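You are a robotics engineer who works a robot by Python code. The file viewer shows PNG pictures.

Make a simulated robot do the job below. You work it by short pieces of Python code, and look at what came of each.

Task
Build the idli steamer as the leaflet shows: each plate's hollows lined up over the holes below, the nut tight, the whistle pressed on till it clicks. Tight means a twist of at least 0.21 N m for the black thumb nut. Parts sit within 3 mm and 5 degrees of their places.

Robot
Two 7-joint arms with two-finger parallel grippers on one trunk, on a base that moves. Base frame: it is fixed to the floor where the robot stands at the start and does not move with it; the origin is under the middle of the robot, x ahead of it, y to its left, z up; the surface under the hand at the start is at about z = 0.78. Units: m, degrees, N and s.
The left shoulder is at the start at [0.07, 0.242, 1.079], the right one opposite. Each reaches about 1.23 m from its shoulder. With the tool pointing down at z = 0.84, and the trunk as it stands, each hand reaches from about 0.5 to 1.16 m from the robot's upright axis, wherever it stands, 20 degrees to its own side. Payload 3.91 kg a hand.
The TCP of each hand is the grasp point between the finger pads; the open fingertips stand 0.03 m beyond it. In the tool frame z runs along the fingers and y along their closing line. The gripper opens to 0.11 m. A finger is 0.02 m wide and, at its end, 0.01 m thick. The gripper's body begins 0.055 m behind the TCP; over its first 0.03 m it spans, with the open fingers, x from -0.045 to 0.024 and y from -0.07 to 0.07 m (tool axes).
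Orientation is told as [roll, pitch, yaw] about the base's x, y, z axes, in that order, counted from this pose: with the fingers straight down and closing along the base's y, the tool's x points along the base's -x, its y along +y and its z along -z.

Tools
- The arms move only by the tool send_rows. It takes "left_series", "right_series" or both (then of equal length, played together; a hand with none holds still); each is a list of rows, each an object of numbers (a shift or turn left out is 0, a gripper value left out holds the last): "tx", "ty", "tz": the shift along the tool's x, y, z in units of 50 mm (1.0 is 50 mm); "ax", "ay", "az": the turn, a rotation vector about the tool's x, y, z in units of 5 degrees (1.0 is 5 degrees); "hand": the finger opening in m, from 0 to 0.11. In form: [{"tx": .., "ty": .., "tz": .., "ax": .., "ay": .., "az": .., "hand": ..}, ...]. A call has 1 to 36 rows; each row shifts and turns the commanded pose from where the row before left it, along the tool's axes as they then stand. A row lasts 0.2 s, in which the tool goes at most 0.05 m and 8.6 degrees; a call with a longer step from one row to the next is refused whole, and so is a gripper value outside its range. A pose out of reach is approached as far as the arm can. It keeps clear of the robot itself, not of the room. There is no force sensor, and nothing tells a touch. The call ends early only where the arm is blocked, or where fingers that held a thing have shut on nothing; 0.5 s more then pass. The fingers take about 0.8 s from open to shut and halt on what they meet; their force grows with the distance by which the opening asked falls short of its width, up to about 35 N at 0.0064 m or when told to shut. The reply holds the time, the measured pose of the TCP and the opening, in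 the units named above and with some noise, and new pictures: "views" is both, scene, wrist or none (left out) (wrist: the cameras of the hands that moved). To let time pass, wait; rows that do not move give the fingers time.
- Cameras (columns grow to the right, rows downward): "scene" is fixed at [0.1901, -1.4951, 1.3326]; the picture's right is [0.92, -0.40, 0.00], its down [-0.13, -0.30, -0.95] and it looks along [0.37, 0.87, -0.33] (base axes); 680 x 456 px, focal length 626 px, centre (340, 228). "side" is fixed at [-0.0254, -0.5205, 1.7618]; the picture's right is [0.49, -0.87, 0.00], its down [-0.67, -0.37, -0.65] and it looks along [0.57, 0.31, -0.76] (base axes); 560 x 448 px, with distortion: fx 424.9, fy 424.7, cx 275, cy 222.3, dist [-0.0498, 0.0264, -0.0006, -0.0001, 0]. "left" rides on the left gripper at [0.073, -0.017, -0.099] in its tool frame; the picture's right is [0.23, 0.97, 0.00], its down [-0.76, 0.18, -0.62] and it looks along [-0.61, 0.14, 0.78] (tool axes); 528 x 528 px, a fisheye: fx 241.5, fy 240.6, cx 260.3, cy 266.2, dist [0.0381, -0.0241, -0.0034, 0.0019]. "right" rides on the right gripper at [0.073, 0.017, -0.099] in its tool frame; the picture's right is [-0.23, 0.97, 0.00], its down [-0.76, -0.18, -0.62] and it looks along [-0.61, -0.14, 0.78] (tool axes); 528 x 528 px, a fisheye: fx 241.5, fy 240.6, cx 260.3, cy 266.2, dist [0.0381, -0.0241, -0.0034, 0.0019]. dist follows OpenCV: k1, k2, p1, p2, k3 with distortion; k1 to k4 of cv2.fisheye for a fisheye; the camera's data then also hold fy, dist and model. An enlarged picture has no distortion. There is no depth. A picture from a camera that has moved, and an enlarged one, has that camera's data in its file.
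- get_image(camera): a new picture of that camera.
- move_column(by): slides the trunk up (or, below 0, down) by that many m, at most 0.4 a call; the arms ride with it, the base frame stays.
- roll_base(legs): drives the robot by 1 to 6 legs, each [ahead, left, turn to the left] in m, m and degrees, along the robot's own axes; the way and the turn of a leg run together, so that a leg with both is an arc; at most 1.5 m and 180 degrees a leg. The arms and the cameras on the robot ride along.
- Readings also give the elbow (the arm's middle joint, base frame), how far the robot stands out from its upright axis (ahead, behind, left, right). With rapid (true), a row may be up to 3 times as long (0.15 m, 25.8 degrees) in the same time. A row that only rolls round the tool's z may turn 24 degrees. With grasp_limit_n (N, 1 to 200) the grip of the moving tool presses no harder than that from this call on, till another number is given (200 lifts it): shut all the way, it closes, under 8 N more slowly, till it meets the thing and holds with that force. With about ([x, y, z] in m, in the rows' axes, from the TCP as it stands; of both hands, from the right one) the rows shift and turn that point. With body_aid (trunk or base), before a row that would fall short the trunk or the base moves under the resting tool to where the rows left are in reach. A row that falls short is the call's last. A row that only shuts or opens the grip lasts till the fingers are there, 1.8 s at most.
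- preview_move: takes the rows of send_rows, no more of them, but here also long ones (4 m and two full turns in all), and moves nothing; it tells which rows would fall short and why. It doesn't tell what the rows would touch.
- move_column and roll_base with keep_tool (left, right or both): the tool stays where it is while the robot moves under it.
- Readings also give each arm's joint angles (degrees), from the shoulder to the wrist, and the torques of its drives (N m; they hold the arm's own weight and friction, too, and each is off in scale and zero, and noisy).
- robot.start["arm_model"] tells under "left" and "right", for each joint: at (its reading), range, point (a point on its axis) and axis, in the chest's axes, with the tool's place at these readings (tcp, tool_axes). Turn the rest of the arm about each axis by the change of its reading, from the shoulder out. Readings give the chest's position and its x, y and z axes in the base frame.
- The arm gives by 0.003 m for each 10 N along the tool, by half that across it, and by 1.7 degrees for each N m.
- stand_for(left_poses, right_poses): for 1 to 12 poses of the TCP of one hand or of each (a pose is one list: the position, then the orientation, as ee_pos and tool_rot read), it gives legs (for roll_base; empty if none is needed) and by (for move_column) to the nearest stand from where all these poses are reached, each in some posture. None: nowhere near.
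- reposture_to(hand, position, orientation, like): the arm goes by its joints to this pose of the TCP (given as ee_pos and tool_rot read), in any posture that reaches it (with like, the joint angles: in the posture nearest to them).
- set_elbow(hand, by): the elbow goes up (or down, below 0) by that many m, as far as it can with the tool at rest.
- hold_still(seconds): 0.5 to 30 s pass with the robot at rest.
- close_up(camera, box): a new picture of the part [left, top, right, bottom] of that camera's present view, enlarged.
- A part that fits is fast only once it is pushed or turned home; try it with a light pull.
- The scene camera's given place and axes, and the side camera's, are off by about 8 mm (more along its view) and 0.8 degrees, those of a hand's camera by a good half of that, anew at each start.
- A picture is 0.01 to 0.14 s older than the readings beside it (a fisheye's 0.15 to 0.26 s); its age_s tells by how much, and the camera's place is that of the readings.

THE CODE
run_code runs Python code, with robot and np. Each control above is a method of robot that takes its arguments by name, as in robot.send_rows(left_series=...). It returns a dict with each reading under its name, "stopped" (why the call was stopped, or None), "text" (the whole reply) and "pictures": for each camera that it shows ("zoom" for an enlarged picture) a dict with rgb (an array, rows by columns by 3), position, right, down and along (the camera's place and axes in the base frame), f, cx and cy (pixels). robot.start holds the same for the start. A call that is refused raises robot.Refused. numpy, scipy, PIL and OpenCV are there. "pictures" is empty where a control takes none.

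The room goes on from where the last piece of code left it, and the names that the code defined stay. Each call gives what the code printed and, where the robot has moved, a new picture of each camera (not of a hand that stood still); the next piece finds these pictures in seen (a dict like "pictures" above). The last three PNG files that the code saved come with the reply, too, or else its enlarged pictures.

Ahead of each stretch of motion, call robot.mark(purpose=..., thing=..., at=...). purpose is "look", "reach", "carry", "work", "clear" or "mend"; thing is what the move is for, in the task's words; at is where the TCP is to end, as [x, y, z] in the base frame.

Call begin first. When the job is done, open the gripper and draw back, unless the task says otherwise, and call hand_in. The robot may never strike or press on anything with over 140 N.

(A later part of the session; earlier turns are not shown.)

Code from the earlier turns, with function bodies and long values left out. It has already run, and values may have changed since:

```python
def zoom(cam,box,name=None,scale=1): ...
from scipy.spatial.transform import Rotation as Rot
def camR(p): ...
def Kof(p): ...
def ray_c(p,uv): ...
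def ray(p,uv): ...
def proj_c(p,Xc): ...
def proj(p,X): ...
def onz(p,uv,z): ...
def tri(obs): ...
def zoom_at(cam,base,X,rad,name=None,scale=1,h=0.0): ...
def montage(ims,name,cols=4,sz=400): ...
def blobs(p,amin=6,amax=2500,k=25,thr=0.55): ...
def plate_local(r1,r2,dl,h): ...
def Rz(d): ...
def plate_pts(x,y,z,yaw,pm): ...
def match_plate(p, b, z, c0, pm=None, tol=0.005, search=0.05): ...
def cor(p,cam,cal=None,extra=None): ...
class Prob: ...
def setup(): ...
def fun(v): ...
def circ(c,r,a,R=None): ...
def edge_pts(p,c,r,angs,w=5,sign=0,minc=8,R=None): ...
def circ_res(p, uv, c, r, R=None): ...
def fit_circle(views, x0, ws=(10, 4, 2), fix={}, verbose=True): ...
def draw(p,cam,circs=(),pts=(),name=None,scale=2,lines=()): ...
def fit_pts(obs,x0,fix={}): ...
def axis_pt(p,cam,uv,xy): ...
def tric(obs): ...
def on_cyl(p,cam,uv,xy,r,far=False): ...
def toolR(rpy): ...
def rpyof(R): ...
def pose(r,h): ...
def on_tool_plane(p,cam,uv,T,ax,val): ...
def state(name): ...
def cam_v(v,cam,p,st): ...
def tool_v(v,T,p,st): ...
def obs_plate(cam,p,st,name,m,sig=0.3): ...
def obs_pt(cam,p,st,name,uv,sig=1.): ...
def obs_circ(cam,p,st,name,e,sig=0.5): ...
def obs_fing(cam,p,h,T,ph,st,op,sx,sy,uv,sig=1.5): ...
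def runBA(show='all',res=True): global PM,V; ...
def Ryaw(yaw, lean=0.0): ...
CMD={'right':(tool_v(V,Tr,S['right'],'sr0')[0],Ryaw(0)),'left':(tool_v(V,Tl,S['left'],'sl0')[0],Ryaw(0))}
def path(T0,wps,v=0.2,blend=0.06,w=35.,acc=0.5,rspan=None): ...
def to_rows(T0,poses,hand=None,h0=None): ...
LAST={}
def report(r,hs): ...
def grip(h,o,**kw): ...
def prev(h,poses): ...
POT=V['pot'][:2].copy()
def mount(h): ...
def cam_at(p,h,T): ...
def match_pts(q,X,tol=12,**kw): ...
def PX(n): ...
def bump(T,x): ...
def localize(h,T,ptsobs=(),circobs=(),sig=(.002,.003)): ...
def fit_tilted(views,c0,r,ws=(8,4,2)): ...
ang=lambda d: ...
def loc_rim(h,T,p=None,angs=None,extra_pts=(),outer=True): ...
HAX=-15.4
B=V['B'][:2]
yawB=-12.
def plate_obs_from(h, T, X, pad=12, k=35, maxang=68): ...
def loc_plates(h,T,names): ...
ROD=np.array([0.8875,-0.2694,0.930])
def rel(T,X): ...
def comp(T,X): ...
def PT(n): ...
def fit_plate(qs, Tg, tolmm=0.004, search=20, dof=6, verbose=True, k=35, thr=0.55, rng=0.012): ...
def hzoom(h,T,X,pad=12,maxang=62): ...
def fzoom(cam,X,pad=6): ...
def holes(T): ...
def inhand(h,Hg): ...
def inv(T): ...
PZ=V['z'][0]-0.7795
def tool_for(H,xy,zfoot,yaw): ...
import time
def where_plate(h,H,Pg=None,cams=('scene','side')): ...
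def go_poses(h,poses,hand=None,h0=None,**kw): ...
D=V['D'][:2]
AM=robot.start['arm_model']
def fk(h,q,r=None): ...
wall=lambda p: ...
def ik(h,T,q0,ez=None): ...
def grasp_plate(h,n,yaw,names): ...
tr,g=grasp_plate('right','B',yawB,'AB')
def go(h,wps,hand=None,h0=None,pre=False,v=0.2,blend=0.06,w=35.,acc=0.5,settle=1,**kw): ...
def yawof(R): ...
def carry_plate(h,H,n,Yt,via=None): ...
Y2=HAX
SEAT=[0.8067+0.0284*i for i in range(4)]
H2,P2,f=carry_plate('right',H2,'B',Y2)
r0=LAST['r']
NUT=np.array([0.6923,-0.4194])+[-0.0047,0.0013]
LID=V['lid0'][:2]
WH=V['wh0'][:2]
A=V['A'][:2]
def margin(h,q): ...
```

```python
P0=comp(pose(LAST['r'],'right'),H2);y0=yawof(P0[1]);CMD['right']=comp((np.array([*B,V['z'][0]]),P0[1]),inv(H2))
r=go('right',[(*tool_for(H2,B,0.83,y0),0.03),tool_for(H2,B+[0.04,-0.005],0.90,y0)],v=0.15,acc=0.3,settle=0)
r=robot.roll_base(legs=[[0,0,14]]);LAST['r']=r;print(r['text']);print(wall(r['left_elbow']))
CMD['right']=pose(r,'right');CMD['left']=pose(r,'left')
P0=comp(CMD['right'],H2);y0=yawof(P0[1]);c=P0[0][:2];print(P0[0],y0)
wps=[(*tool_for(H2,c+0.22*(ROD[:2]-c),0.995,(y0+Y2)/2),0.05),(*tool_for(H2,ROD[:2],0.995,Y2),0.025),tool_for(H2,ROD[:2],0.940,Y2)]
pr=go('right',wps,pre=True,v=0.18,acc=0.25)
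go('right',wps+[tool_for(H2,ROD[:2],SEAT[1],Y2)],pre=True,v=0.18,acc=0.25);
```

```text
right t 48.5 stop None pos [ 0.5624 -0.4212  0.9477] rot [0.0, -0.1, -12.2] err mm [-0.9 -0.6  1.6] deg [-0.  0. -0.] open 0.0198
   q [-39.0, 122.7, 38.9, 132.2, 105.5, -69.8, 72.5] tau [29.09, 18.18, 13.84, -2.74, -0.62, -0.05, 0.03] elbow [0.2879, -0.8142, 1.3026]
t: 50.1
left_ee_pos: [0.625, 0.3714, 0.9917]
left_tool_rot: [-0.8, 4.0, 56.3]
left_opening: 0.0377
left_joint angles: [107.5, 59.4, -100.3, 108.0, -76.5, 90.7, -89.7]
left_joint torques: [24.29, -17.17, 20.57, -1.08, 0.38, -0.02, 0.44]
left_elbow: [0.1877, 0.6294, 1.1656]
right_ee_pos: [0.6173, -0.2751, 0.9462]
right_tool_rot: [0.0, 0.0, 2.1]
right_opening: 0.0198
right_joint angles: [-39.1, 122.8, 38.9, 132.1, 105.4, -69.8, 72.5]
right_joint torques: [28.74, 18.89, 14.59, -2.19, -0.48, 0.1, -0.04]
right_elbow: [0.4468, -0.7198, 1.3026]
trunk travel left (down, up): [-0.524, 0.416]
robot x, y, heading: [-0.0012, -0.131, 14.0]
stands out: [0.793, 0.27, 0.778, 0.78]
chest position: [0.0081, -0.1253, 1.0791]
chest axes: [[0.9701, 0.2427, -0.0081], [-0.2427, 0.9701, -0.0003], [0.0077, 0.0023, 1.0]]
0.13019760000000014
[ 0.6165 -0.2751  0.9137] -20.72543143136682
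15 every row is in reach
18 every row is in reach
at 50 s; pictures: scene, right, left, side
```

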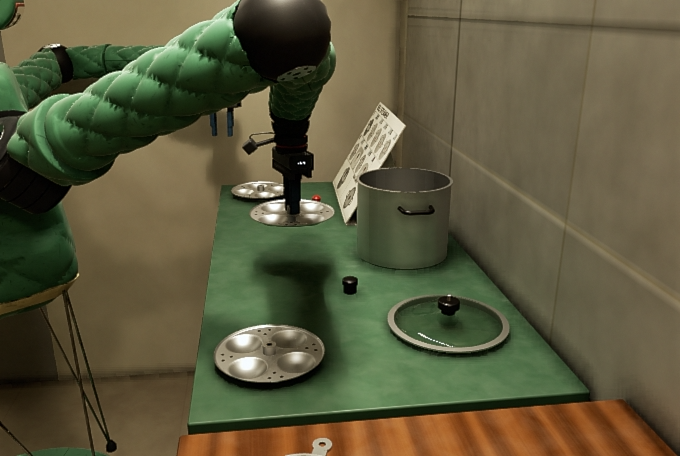

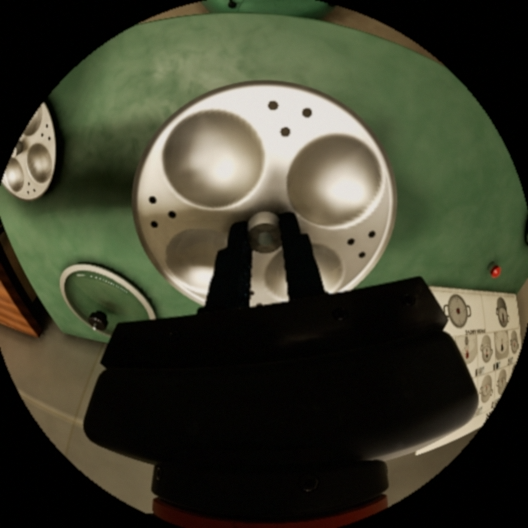

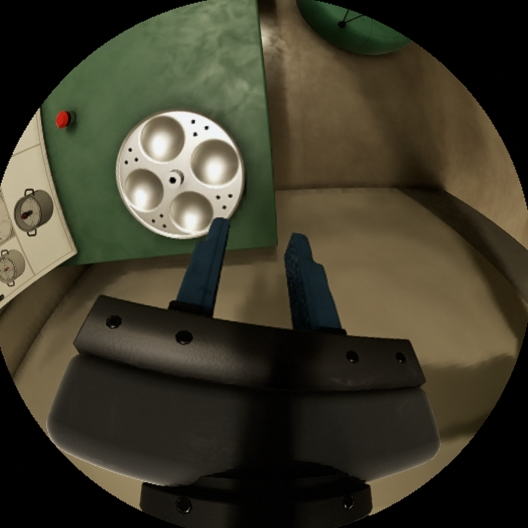

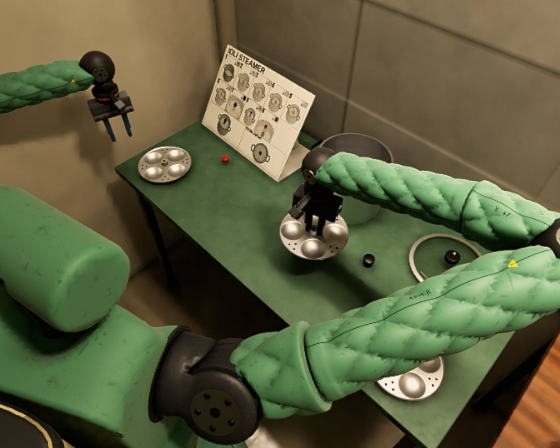

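```python
r=go('right',wps,v=0.16,acc=0.25);H2=inhand('right',H2);P2,f=where_plate('right',H2)
```

```text
right t 54.2 stop None pos [ 0.8873 -0.2688  0.9864] rot [-0.3, -0.1, 7.1] err mm [-1.   0.6  0.3] deg [-0.3  -0.04 -0.33] open 0.0198
   q [-51.9, 135.3, 45.4, 94.4, 115.3, -73.6, 42.6] tau [43.83, 12.39, 15.26, -5.9, -0.5, 0.1, 0.22] elbow [0.5352, -0.6179, 1.3068]
plate [0.0008 0.     0.0325] rpy [-179.93   -0.03  157.17] shift mm [-0.04 -0.02 -0.02] turn [ 0.07 -0.07  0.  ] n [9] rms 0.03
plate [ 0.8865 -0.2679  0.9533] rpy [ -0.22  -0.15 -15.73] shift mm [-0.06  1.17 -0.59] turn [ 0.15 -0.03 -0.  ] n [7, 11] rms 0.23
foot [ 0.8866 -0.2679  0.9398] off mm [-0.94  1.5   9.76]
at 54 s; pictures: scene, right, side, 181_zoom.png, 182_zoom.png, 183_zoom.png
```

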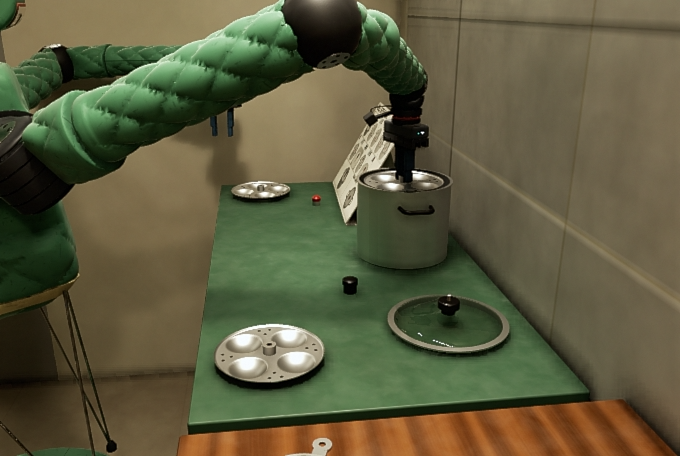

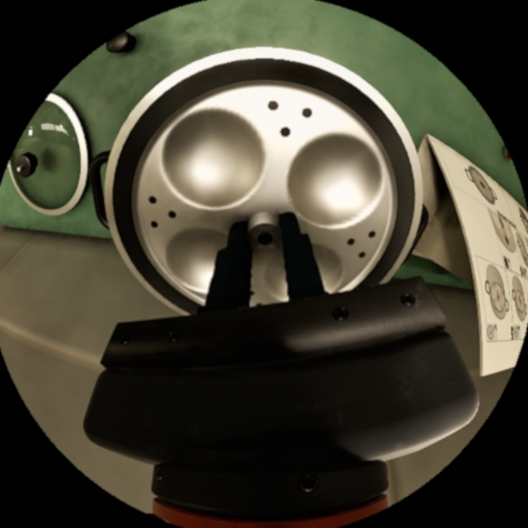

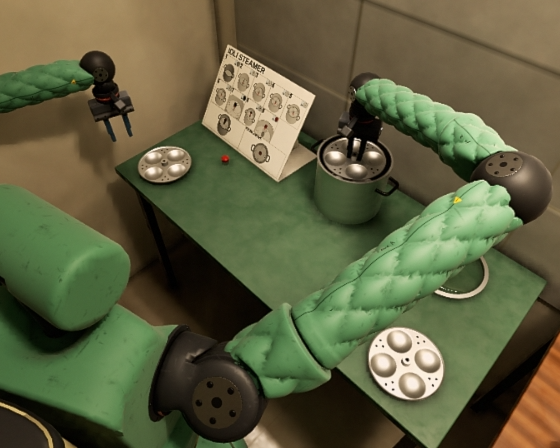

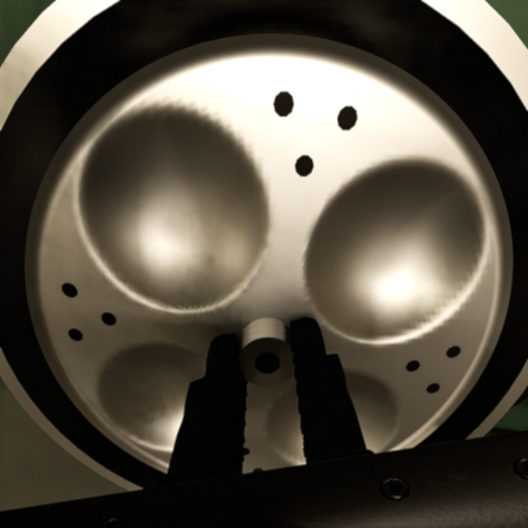

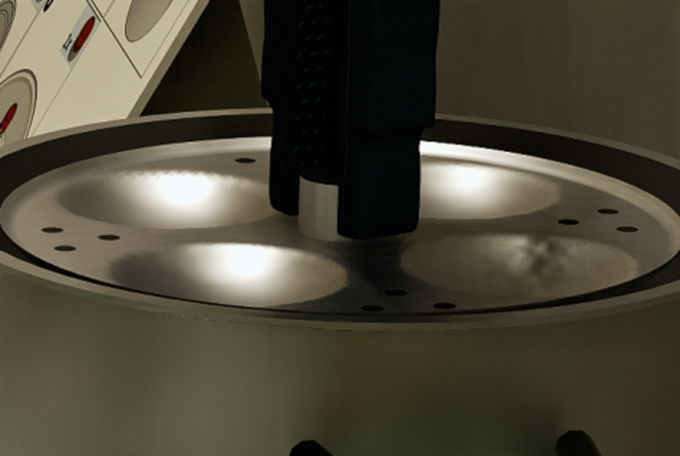

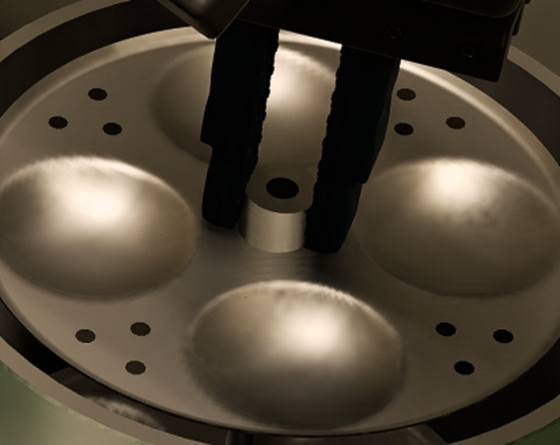

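```python
def thread_plate(h,H,P,Yt):
    CMD[h]=comp(P,inv(H))
    r=go(h,[tool_for(H,ROD[:2],0.933,Yt)],v=0.03,acc=0.15);P,f=where_plate(h,H)
    if np.linalg.norm((f-ROD)[:2])>0.002: return P,f,False
    CMD[h]=t0=comp(P,inv(H));d=np.r_[(ROD-f)[:2],0]
    r=go_poses(h,[(t0[0]+d+[0,0,-z],t0[1]) for z in(0.0005,0.0025,0.0055,0.0085,0.010,0.010)])
    inhand(h,H);P,f=where_plate(h,H);return P,f,f[2]<0.926
P2,f,ok=thread_plate('right',H2,P2,Y2);print(ok)
```

```text
right t 55.1 stop None pos [ 0.889  -0.2704  0.9802] rot [0.2, -0.2, 7.6] err mm [ 0.7 -1.   1.2] deg [ 0.15 -0.15  0.17] open 0.0198
   q [-52.3, 135.0, 45.3, 94.4, 115.0, -72.9, 41.9] tau [43.7, 12.32, 15.59, -5.01, -0.62, 0.09, 0.16] elbow [0.5359, -0.6218, 1.3034]
plate [ 0.8884 -0.2692  0.9481] rpy [  0.2   -0.27 -15.25] shift mm [0.05 1.16 0.36] turn [ 0.05 -0.12 -0.02] n [7, 11] rms 0.19
foot [ 0.8884 -0.2691  0.9345] off mm [0.92 0.27 4.51]
right t 56.4 stop None pos [ 0.8883 -0.2692  0.97  ] rot [0.2, 0.0, 7.7] err mm [ 0.2  0.3 -0.6] deg [-0.07  0.31  0.12] open 0.0198
   q [-52.8, 135.0, 45.0, 94.7, 114.9, -72.3, 42.0] tau [45.0, 10.19, 15.1, -5.59, -0.67, 0.09, -0.01] elbow [0.5395, -0.6196, 1.2994]
plate [0.0008 0.     0.0325] rpy [-179.92   -0.02  157.18] shift mm [-0.01  0.01 -0.  ] turn [ 0.01 -0.01 -0.01] n [9] rms 0.05
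plate [ 0.8869 -0.2695  0.9372] rpy [  0.21   0.05 -15.24] shift mm [-0.58 -0.33 -0.37] turn [ 0.09  0.   -0.12] n [3, 9] rms 0.07
foot [ 0.8869 -0.2694  0.9236] off mm [-0.6  -0.04 -6.41]
True
at 56 s; pictures: scene, right, side, 189_zoom.png, 190_zoom.png, 191_zoom.png
```

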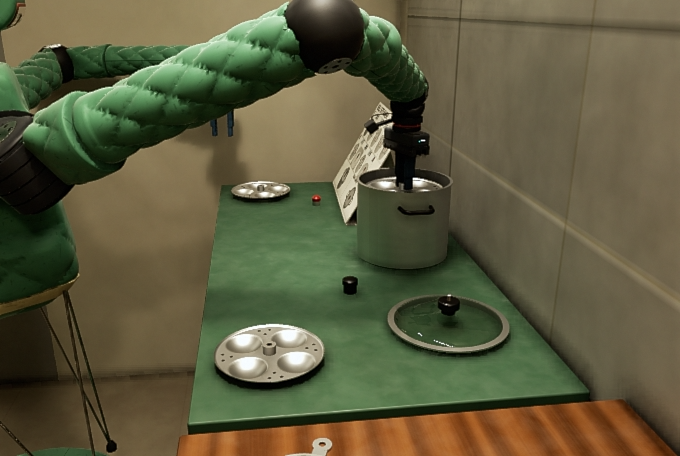

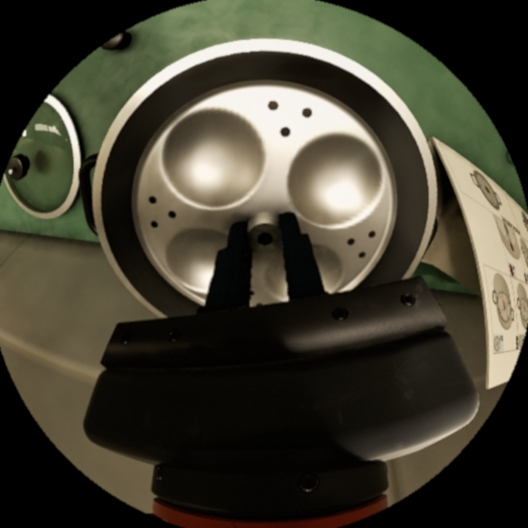

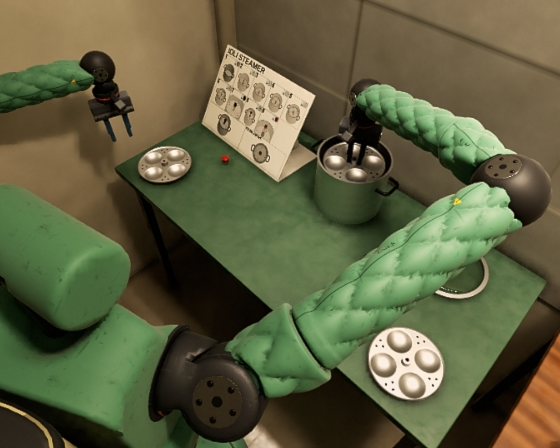

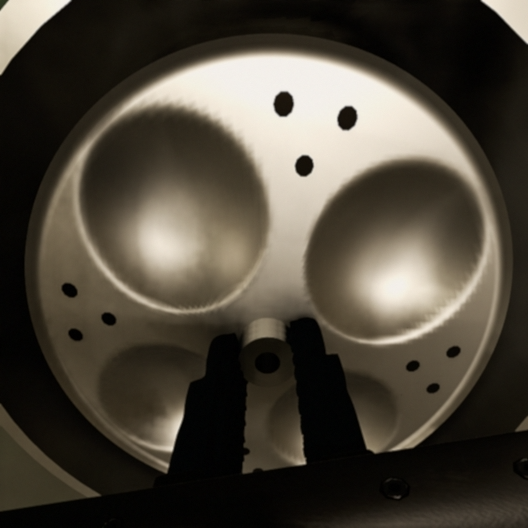

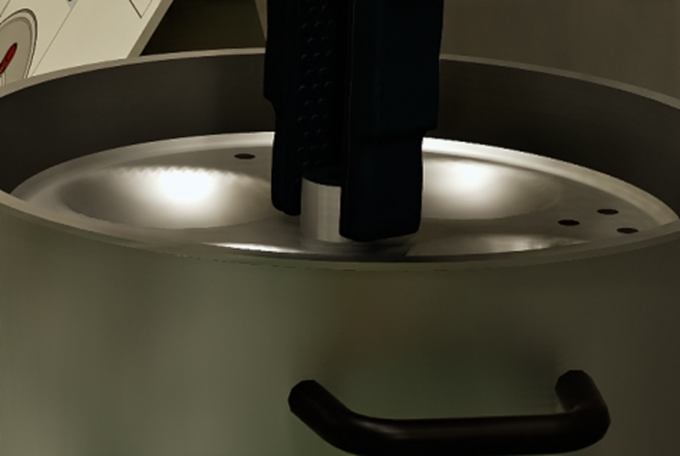

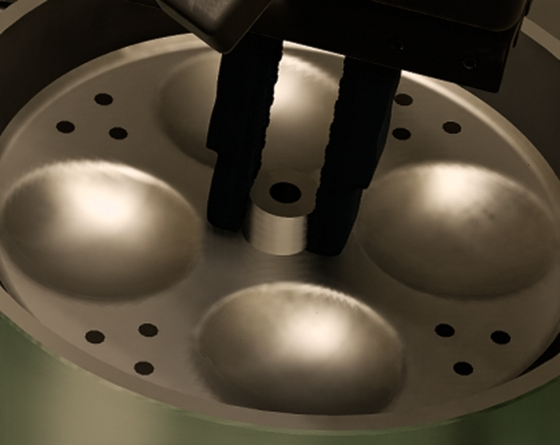

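```python
def seat_plate(h,H,P,f,zs):
    CMD[h]=t0=comp(P,inv(H));d=np.r_[(ROD-f)[:2]*0.6,zs-0.001-f[2]]
    r=go(h,[(t0[0]+d,t0[1])],v=0.06,acc=0.1)
    Hn=inhand(h,H);Pa=comp(pose(r,h),Hn);print('foot by reading',Pa[0]-[0,0,PZ],'yaw',yawof(Pa[1]));return Hn
H2=seat_plate('right',H2,P2,f,SEAT[1])
z=zoom('side',[310,110,400,195]);draw(z,'side',[V['pot']],[ROD],name='a.png');
```

```text
right t 58.9 stop None pos [ 0.8882 -0.2713  0.8812] rot [0.2, -0.1, 7.7] err mm [ 0.1 -1.7  1.1] deg [-0.07 -0.1   0.12] open 0.0198
   q [-57.9, 135.5, 42.6, 95.5, 111.7, -65.3, 43.4] tau [44.58, 9.36, 15.63, -3.14, -0.36, -0.47, 0.03] elbow [0.5622, -0.6096, 1.2695]
plate [0.0008 0.     0.0325] rpy [180.    -0.09 157.17] shift mm [ 0.01 -0.02  0.02] turn [-0.08  0.06  0.  ] n [6] rms 0.03
foot by reading [ 0.8874 -0.2713  0.8351] yaw -15.127928426047227
at 59 s; pictures: scene, right, side, a.png
```

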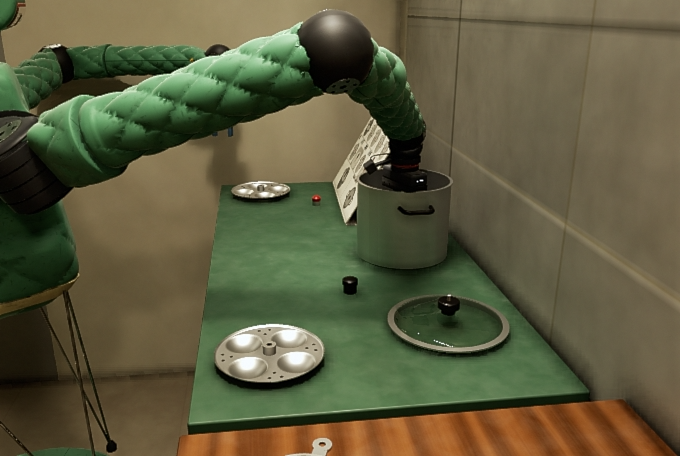

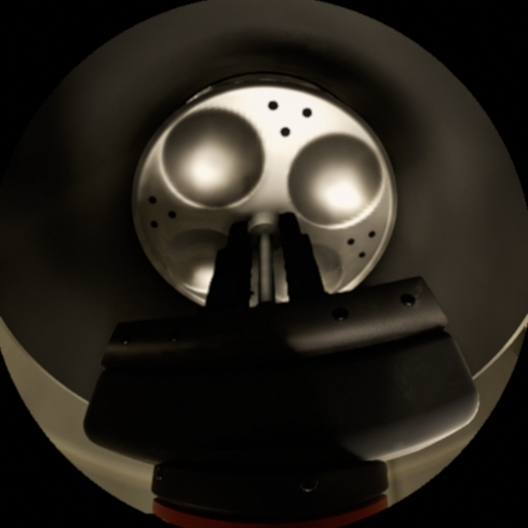

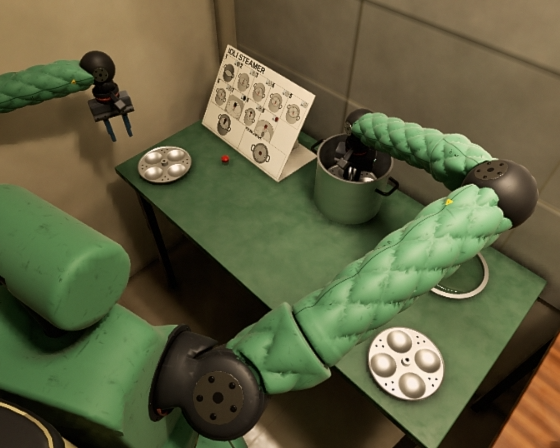

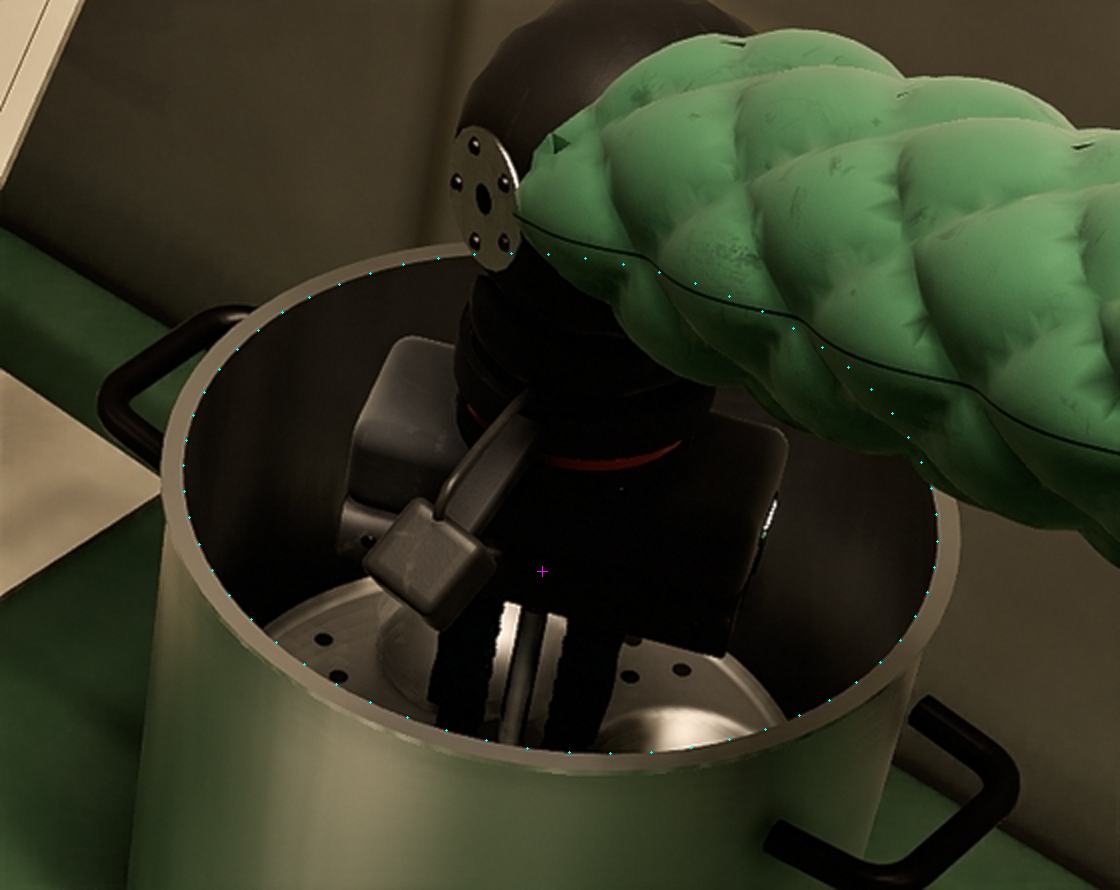

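```python
yawA=5.
robot.mark(purpose="clear",thing="second idli plate",at=[float(A[0]),float(A[1]),0.865])
r=grip('right',0.042);Hn=inhand('right',H2)
t0=CMD['right']
wps=[(np.r_[t0[0][:2],1.045],t0[1],0.04),([0.64,-0.49,1.03],Ryaw(yawA),0.1),([*A,0.95],Ryaw(yawA),0.06),([*A,0.865],Ryaw(yawA))]
pr=go('right',wps,pre=True,v=0.2,acc=0.3)
if 'every row' in pr['text']:
    r=go('right',wps,v=0.2,acc=0.3,settle=0)
    zi=zoom('side',[335,150,375,182]);draw(zi,'side',[[*ROD,0.003]],name='a.png',scale=1.5)
    Pg=(np.array([*ROD[:2],SEAT[1]+PZ]),Rz(Y2));fit_plate([fzoom('side',holes(Pg))],Pg,dof=3,search=5)
```

```text
right t 59.5 stop None pos [ 0.8877 -0.2713  0.8809] rot [0.2, 0.0, 7.7] err mm [-0.4 -1.7  0.8] deg [-0.09 -0.    0.12] open 0.0417
   q [-58.0, 135.5, 42.6, 95.5, 111.7, -65.3, 43.4] tau [43.84, 9.53, 15.14, -4.94, -0.36, -0.17, 0.18] elbow [0.5594, -0.6116, 1.273]
plate [ 0.0002 -0.      0.0337] rpy [-179.76   -0.09  157.19] shift mm [-0.57 -0.04  1.15] turn [ 0.24 -0.   -0.02] n [7] rms 0.03
24 every row is in reach
right t 65.3 stop None pos [ 0.4607 -0.6041  0.8662] rot [-0.2, -0.1, 4.9] err mm [ 0.8 -1.3  1.2] deg [-0.19 -0.12 -0.1 ] open 0.0417
   q [-51.4, 57.1, 62.4, 141.2, 81.7, -108.8, 30.9] tau [-2.77, 21.45, 12.53, 4.83, -0.6, -0.08, 0.15] elbow [0.0503, -0.85, 0.901]
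plate [ 0.8845 -0.2704  0.8487] rpy [  0.     0.   -15.21] shift mm [-2.98 -0.98 -0.  ] turn [0.   0.   0.19] n [4] rms 0.19
at 65 s; pictures: scene, right, side, a.png
```

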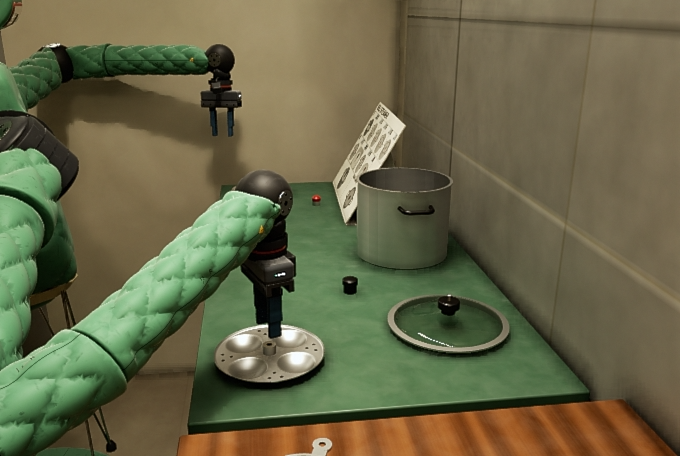

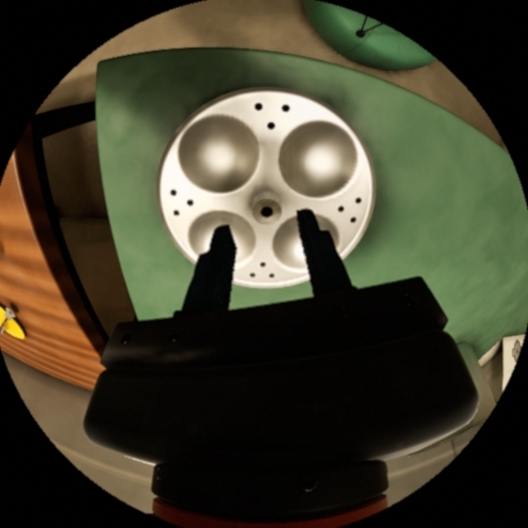

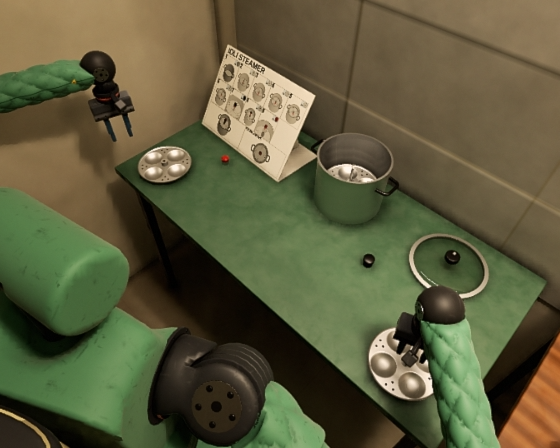

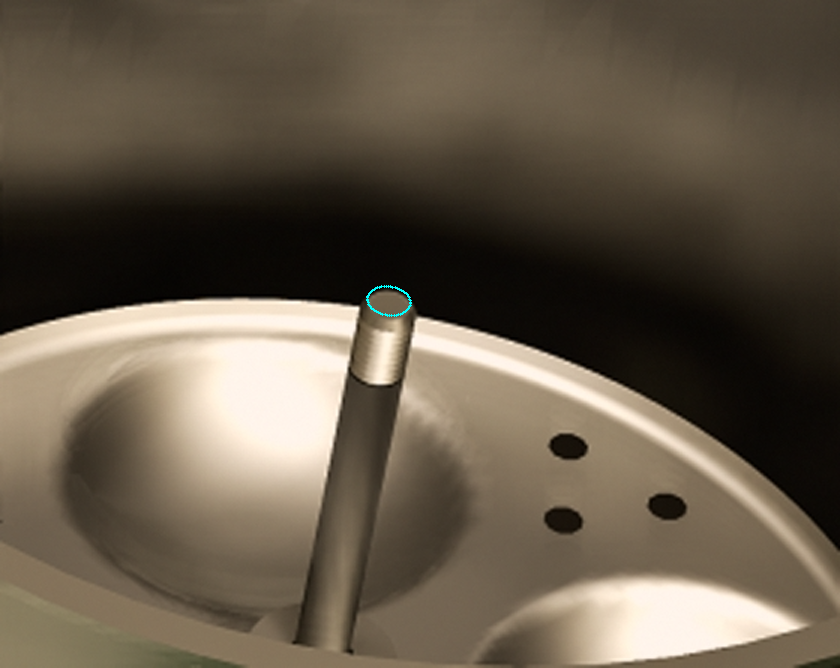

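```python
def rod_tip(name=None):
    z=zoom('side',[346,159,362,172]);q=cor(z,'side')
    # silhouette sides of the plain rod and the thread's lower edge
    x,_=fit_circle([(None,q,np.arange(195-75,195+76,5.),0)],[*ROD[:2],0.918,0.004],(8,4,3),fix={2:0.918,3:0.004})
    if name: draw(z,'side',[x,[*x[:2],0.930,0.003]],name=name,scale=1.5)
    return x
x=rod_tip('a.png');print(onz(cor(zi,'side'),np.array([389,304.3])/1.5,0.930))
for zz in(-0.002,-0.0025):
    Pg=(np.array([*ROD[:2],SEAT[1]+PZ+zz]),Rz(Y2));fit_plate([fzoom('side',holes(Pg))],Pg,dof=3,search=5)
tl=loc_plates('left',pose(LAST['r'],'left'),'D');CMD['left']=tl
yawD=50.
wps=[([*D,0.92],Ryaw(yawD),0.05),([*D,0.852],Ryaw(yawD))]
go('left',wps,pre=True)
prev('left',[([*D,0.826],Ryaw(yawD)),([0.74,0.12,1.04],Ryaw(yawD-5)),([*POT,1.04],Ryaw(yawD-10)),([*POT,.9],Ryaw(yawD-10))])
```

```text
[ 0.8873 -0.2696  0.918   0.004 ] [(31, 0.25)]
[[ 0.8868 -0.2697  0.93  ]]
plate [ 0.8867 -0.2698  0.8467] rpy [  0.     0.   -15.28] shift mm [-0.81 -0.4  -0.  ] turn [0.   0.   0.12] n [5] rms 0.28
plate [ 0.8872 -0.2697  0.8462] rpy [  0.     0.   -15.28] shift mm [-0.28 -0.26 -0.  ] turn [0.   0.   0.12] n [5] rms 0.25
matched 13 f 696.6
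loc [0.6246 0.3689 0.9912] [-0.83  3.98 56.2 ] d mm [-2.15 -0.48 -0.12] sd [0.4  0.42 0.37 1.93 2.14 0.68] rms 0.26
8 every row is in reach
every row is in reach
at 65 s; pictures: scene, side, a.png
```

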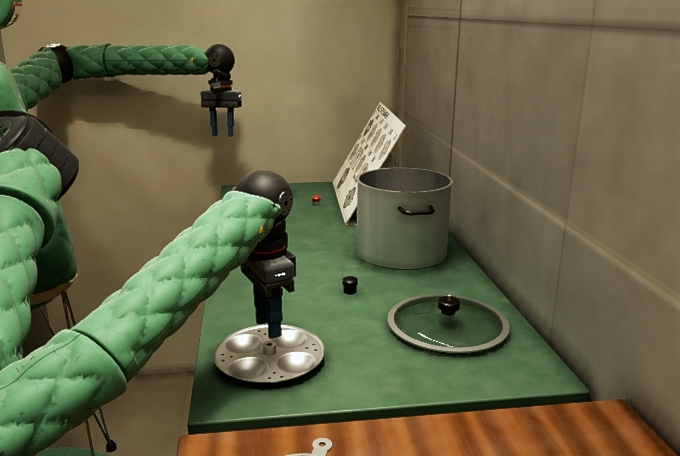

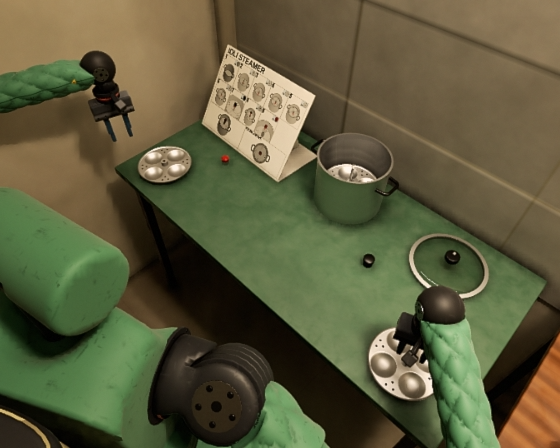

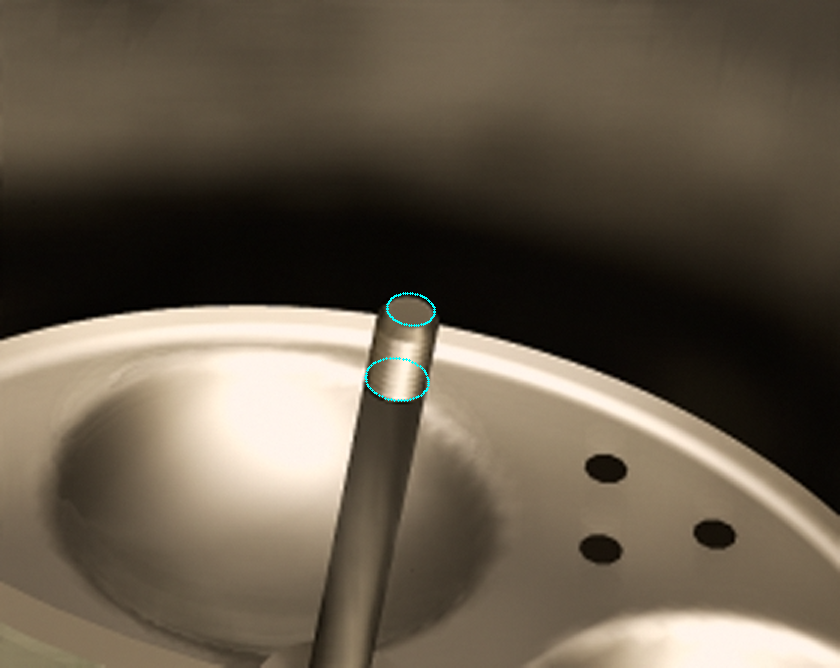

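```python
ROD=np.array([0.8871,-0.2696,0.930]);SEAT=[0.8057,0.8329,0.8602,0.8875]
robot.mark(purpose="reach",thing="third idli plate",at=[float(D[0]),float(D[1]),0.8265])
r=go('left',wps,v=0.15,acc=0.3)
tl=loc_plates('left',pose(r,'left'),'D');CMD['left']=tl;g=np.array([*D,0.8265])
r=go('left',[(g,Ryaw(yawD))],hand=0.032,v=0.05,acc=0.15)
tl=loc_plates('left',pose(r,'left'),'D');print('err mm',(tl[0]-g)*1e3)
if np.abs(tl[0]-g).max()<0.0022:
    r=grip('left',0.0);H3=inhand('left',rel(tl,PT('D')))
```

```text
left t 68.2 stop None pos [0.7224 0.328  0.851 ] rot [0.0, -0.1, 50.1] err mm [-0.8  0.6 -1. ] deg [ 0.08 -0.06  0.1 ] open 0.0377
   q [97.9, 48.0, -104.3, 98.3, -86.3, 80.7, -94.5] tau [30.73, -11.66, 22.01, -0.65, 0.32, 0.3, 0.23] elbow [0.2942, 0.5856, 1.1257]
   wall 0.145
matched 12 f 466.6
loc [0.7228 0.3287 0.8519] [ 0.   -0.1  50.09] d mm [0.38 0.73 0.94] sd [0.13 0.1  0.11 1.6  1.94 0.67] rms 0.15
left t 69.8 stop None pos [0.7236 0.3278 0.8271] rot [0.1, -0.1, 50.1] err mm [0.4 0.4 0.6] deg [0.14 0.01 0.1 ] open 0.0318
   q [96.1, 47.7, -104.7, 98.1, -87.6, 79.2, -94.2] tau [31.49, -10.58, 23.39, 2.34, 0.51, 0.01, 0.35] elbow [0.2958, 0.5826, 1.1094]
   wall 0.147
matched 12 f 416.9
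loc [0.7218 0.3277 0.8261] [ 0.08 -0.07 50.08] d mm [-1.81 -0.08 -0.97] sd [0.08 0.06 0.09 1.46 1.82 0.68] rms 0.21
err mm [-1.3791  0.2824 -0.3653]
left t 70.5 stop None pos [0.7238 0.3276 0.8269] rot [0.1, -0.1, 50.1] err mm [0.6 0.2 0.4] deg [0.14 0.01 0.1 ] open 0.0209
   q [96.1, 47.7, -104.7, 98.1, -87.6, 79.3, -94.2] tau [29.2, -11.0, 21.28, 2.36, 0.06, 0.07, 0.19] elbow [0.2979, 0.5828, 1.1097]
plate [-0.0008 -0.0001  0.0328] rpy [-179.84   -0.04  170.09] shift mm [-0.22  1.2  -0.32] turn [ 0.08 -0.04  0.02] n [10] rms 0.04
at 71 s; pictures: scene, left, side, 212_zoom.png, 214_zoom.png, 216_zoom.png
```

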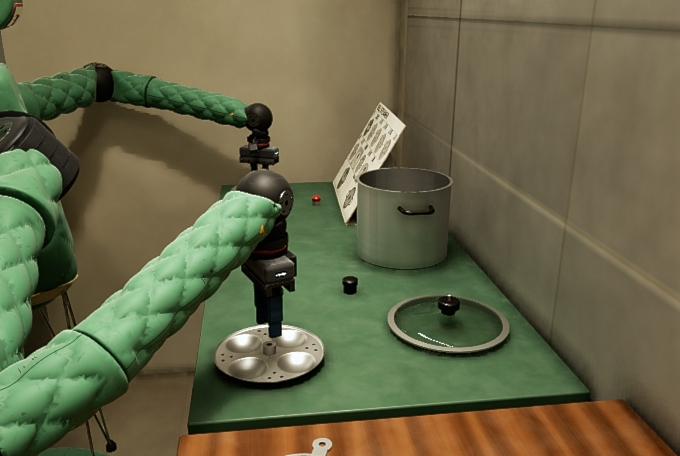

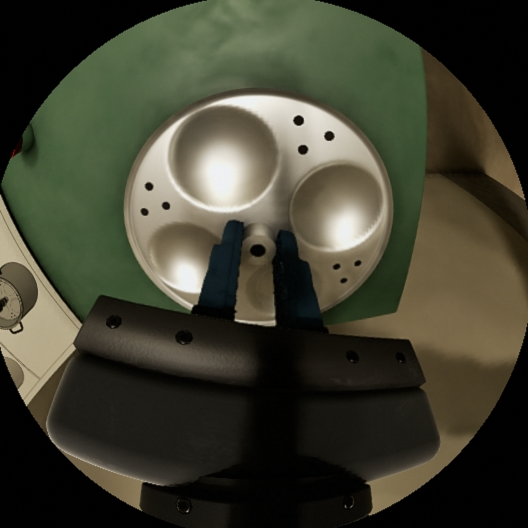

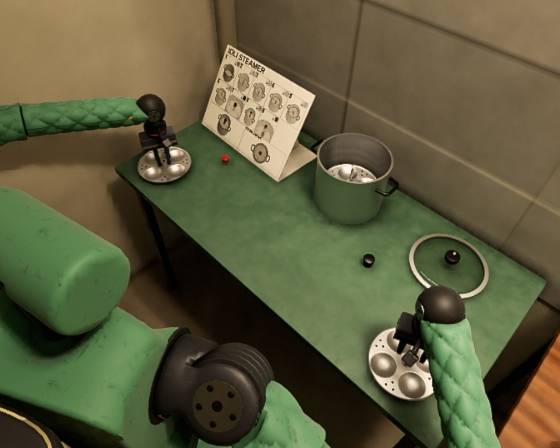

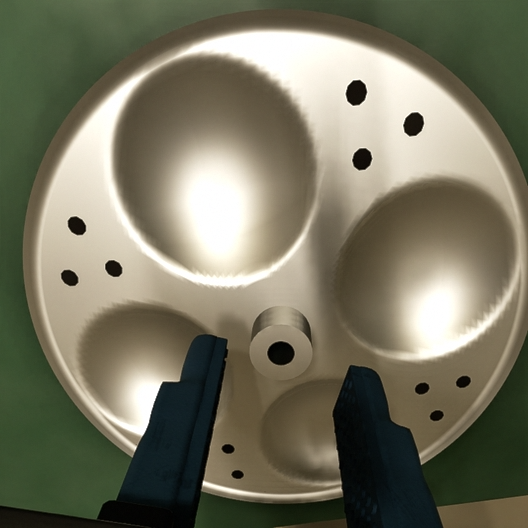

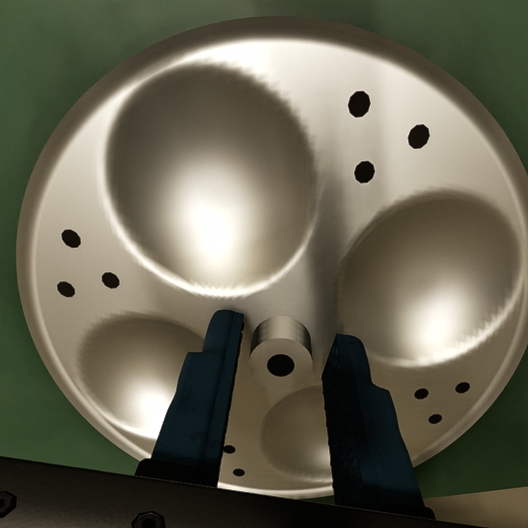

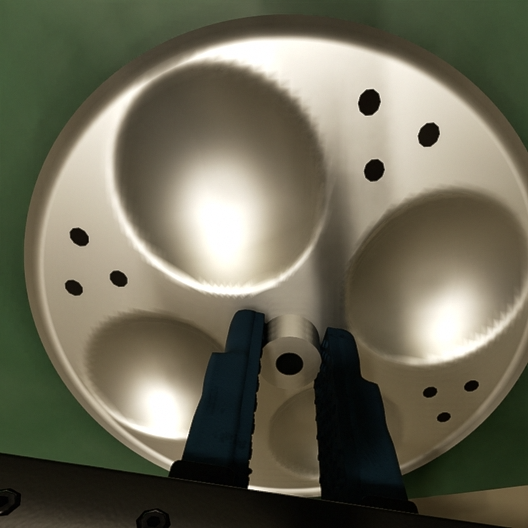

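```python
Y3=HAX+45
robot.mark(purpose="carry",thing="third idli plate",at=[float(x) for x in tool_for(H3,ROD[:2],SEAT[2],Y3)[0]])
H3,P3,f=carry_plate('left',H3,'D',Y3,via=[0.74,0.05])
```

```text
27 every row is in reach
left t 76.7 stop None pos [ 0.8864 -0.2689  0.9878] rot [-0.1, 0.2, 39.3] err mm [-0.   1.3  3.5] deg [-0.35  0.02 -0.2 ] open 0.0209
   q [101.5, -11.4, -96.0, 55.2, -76.0, 89.1, -88.7] tau [36.18, -3.69, 19.23, -2.28, 0.26, 0.27, 0.19] elbow [0.54, 0.108, 1.1804]
   wall 0.542
plate [-0.0009 -0.0001  0.0328] rpy [-179.85   -0.08  170.05] shift mm [-0.01 -0.    0.02] turn [-0.01  0.04  0.05] n [9] rms 0.02
plate [ 0.8856 -0.2678  0.954 ] rpy [-0.43  0.05 29.29] shift mm [-1.42  0.72 -1.03] turn [-0.06 -0.01 -0.06] n [11, 10] rms 0.23
foot [ 0.8856 -0.2679  0.9404] off mm [-1.47  1.67 10.43]
at 77 s; pictures: scene, left, side, 220_zoom.png, 221_zoom.png, 222_zoom.png
```

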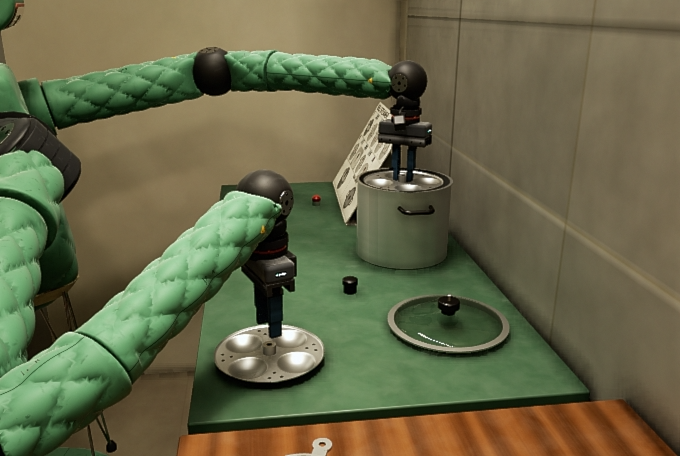

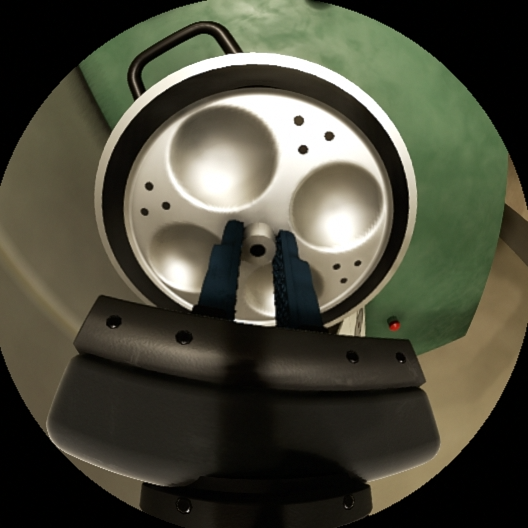

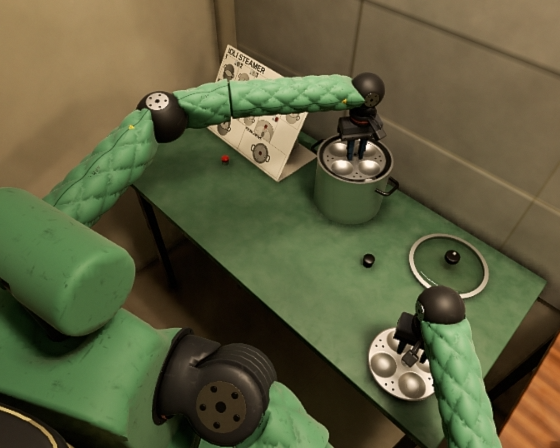

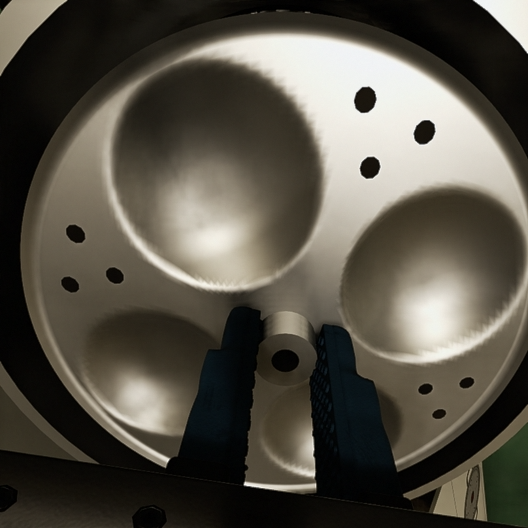

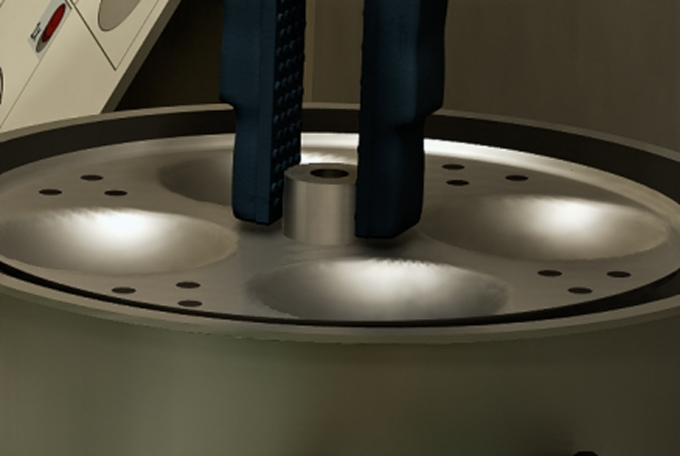

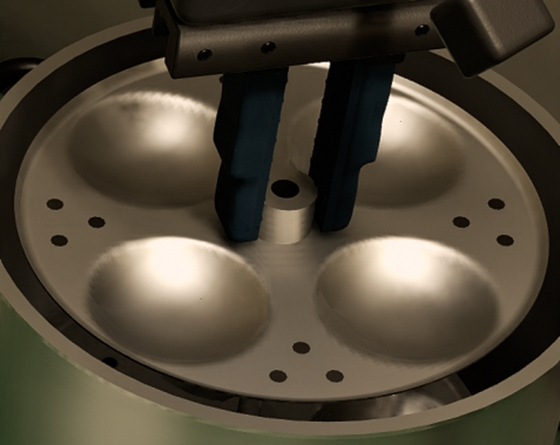

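```python
P3,f,ok=thread_plate('left',H3,P3,Y3);print(ok)
if ok and np.linalg.norm((f-ROD)[:2])<0.0012 and f[2]<0.925:
    H3=seat_plate('left',H3,P3,f,SEAT[2])
    z=zoom('side',[310,110,400,195]);draw(z,'side',[V['pot']],[ROD],name='a.png');
```

```text
left t 78.0 stop None pos [ 0.8884 -0.2711  0.9803] rot [0.2, -0.2, 39.8] err mm [ 2.  -0.9  1. ] deg [ 0.11 -0.06  0.25] open 0.0209
   q [101.2, -12.0, -96.5, 54.6, -76.4, 89.0, -88.3] tau [36.06, -2.6, 18.16, -1.91, 0.24, 0.49, 0.4] elbow [0.5407, 0.1042, 1.1772]
   wall 0.546
plate [ 0.8876 -0.2692  0.9471] rpy [ 0.09  0.02 29.79] shift mm [-1.5   1.22 -0.43] turn [-0.02  0.08 -0.06] n [9, 9] rms 0.29
foot [ 0.8876 -0.2692  0.9335] off mm [0.51 0.38 3.54]
left t 79.4 stop None pos [ 0.8882 -0.2705  0.9692] rot [0.2, -0.2, 39.8] err mm [ 1.8 -0.3 -0.7] deg [ 0.02 -0.08  0.06] open 0.0209
   q [100.6, -11.9, -96.8, 54.8, -76.7, 88.5, -88.2] tau [37.41, -2.22, 17.61, -2.12, 0.63, 0.3, 0.08] elbow [0.5427, 0.103, 1.1699]
plate [-0.0008 -0.0001  0.0328] rpy [-179.9    -0.15  170.  ] shift mm [ 0.01 -0.01 -0.  ] turn [-0.05  0.08  0.04] n [9] rms 0.02
plate [ 0.888  -0.2693  0.9365] rpy [ 0.03  0.11 29.75] shift mm [-0.88  0.54  0.11] turn [-0.08  0.17 -0.09] n [6, 9] rms 0.19
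foot [ 0.888  -0.2693  0.923 ] off mm [ 0.92  0.29 -7.02]
True
left t 81.4 stop None pos [ 0.888  -0.2706  0.9081] rot [0.2, -0.2, 39.8] err mm [ 1.1 -0.5  2.6] deg [ 0.08 -0.17  0.09] open 0.0209
   q [97.6, -12.0, -99.8, 55.7, -77.8, 84.7, -87.7] tau [35.01, -5.01, 16.62, -1.14, 0.2, 0.12, 0.5] elbow [0.546, 0.1059, 1.1432]
   wall 0.543
plate [-0.0008 -0.0001  0.0328] rpy [-179.89   -0.16  169.97] shift mm [ 0.01 -0.01 -0.01] turn [-0.04  0.08  0.08] n [9] rms 0.03
foot by reading [ 0.8887 -0.27    0.8618] yaw 29.772882984972966
at 81 s; pictures: scene, left, side, a.png
```

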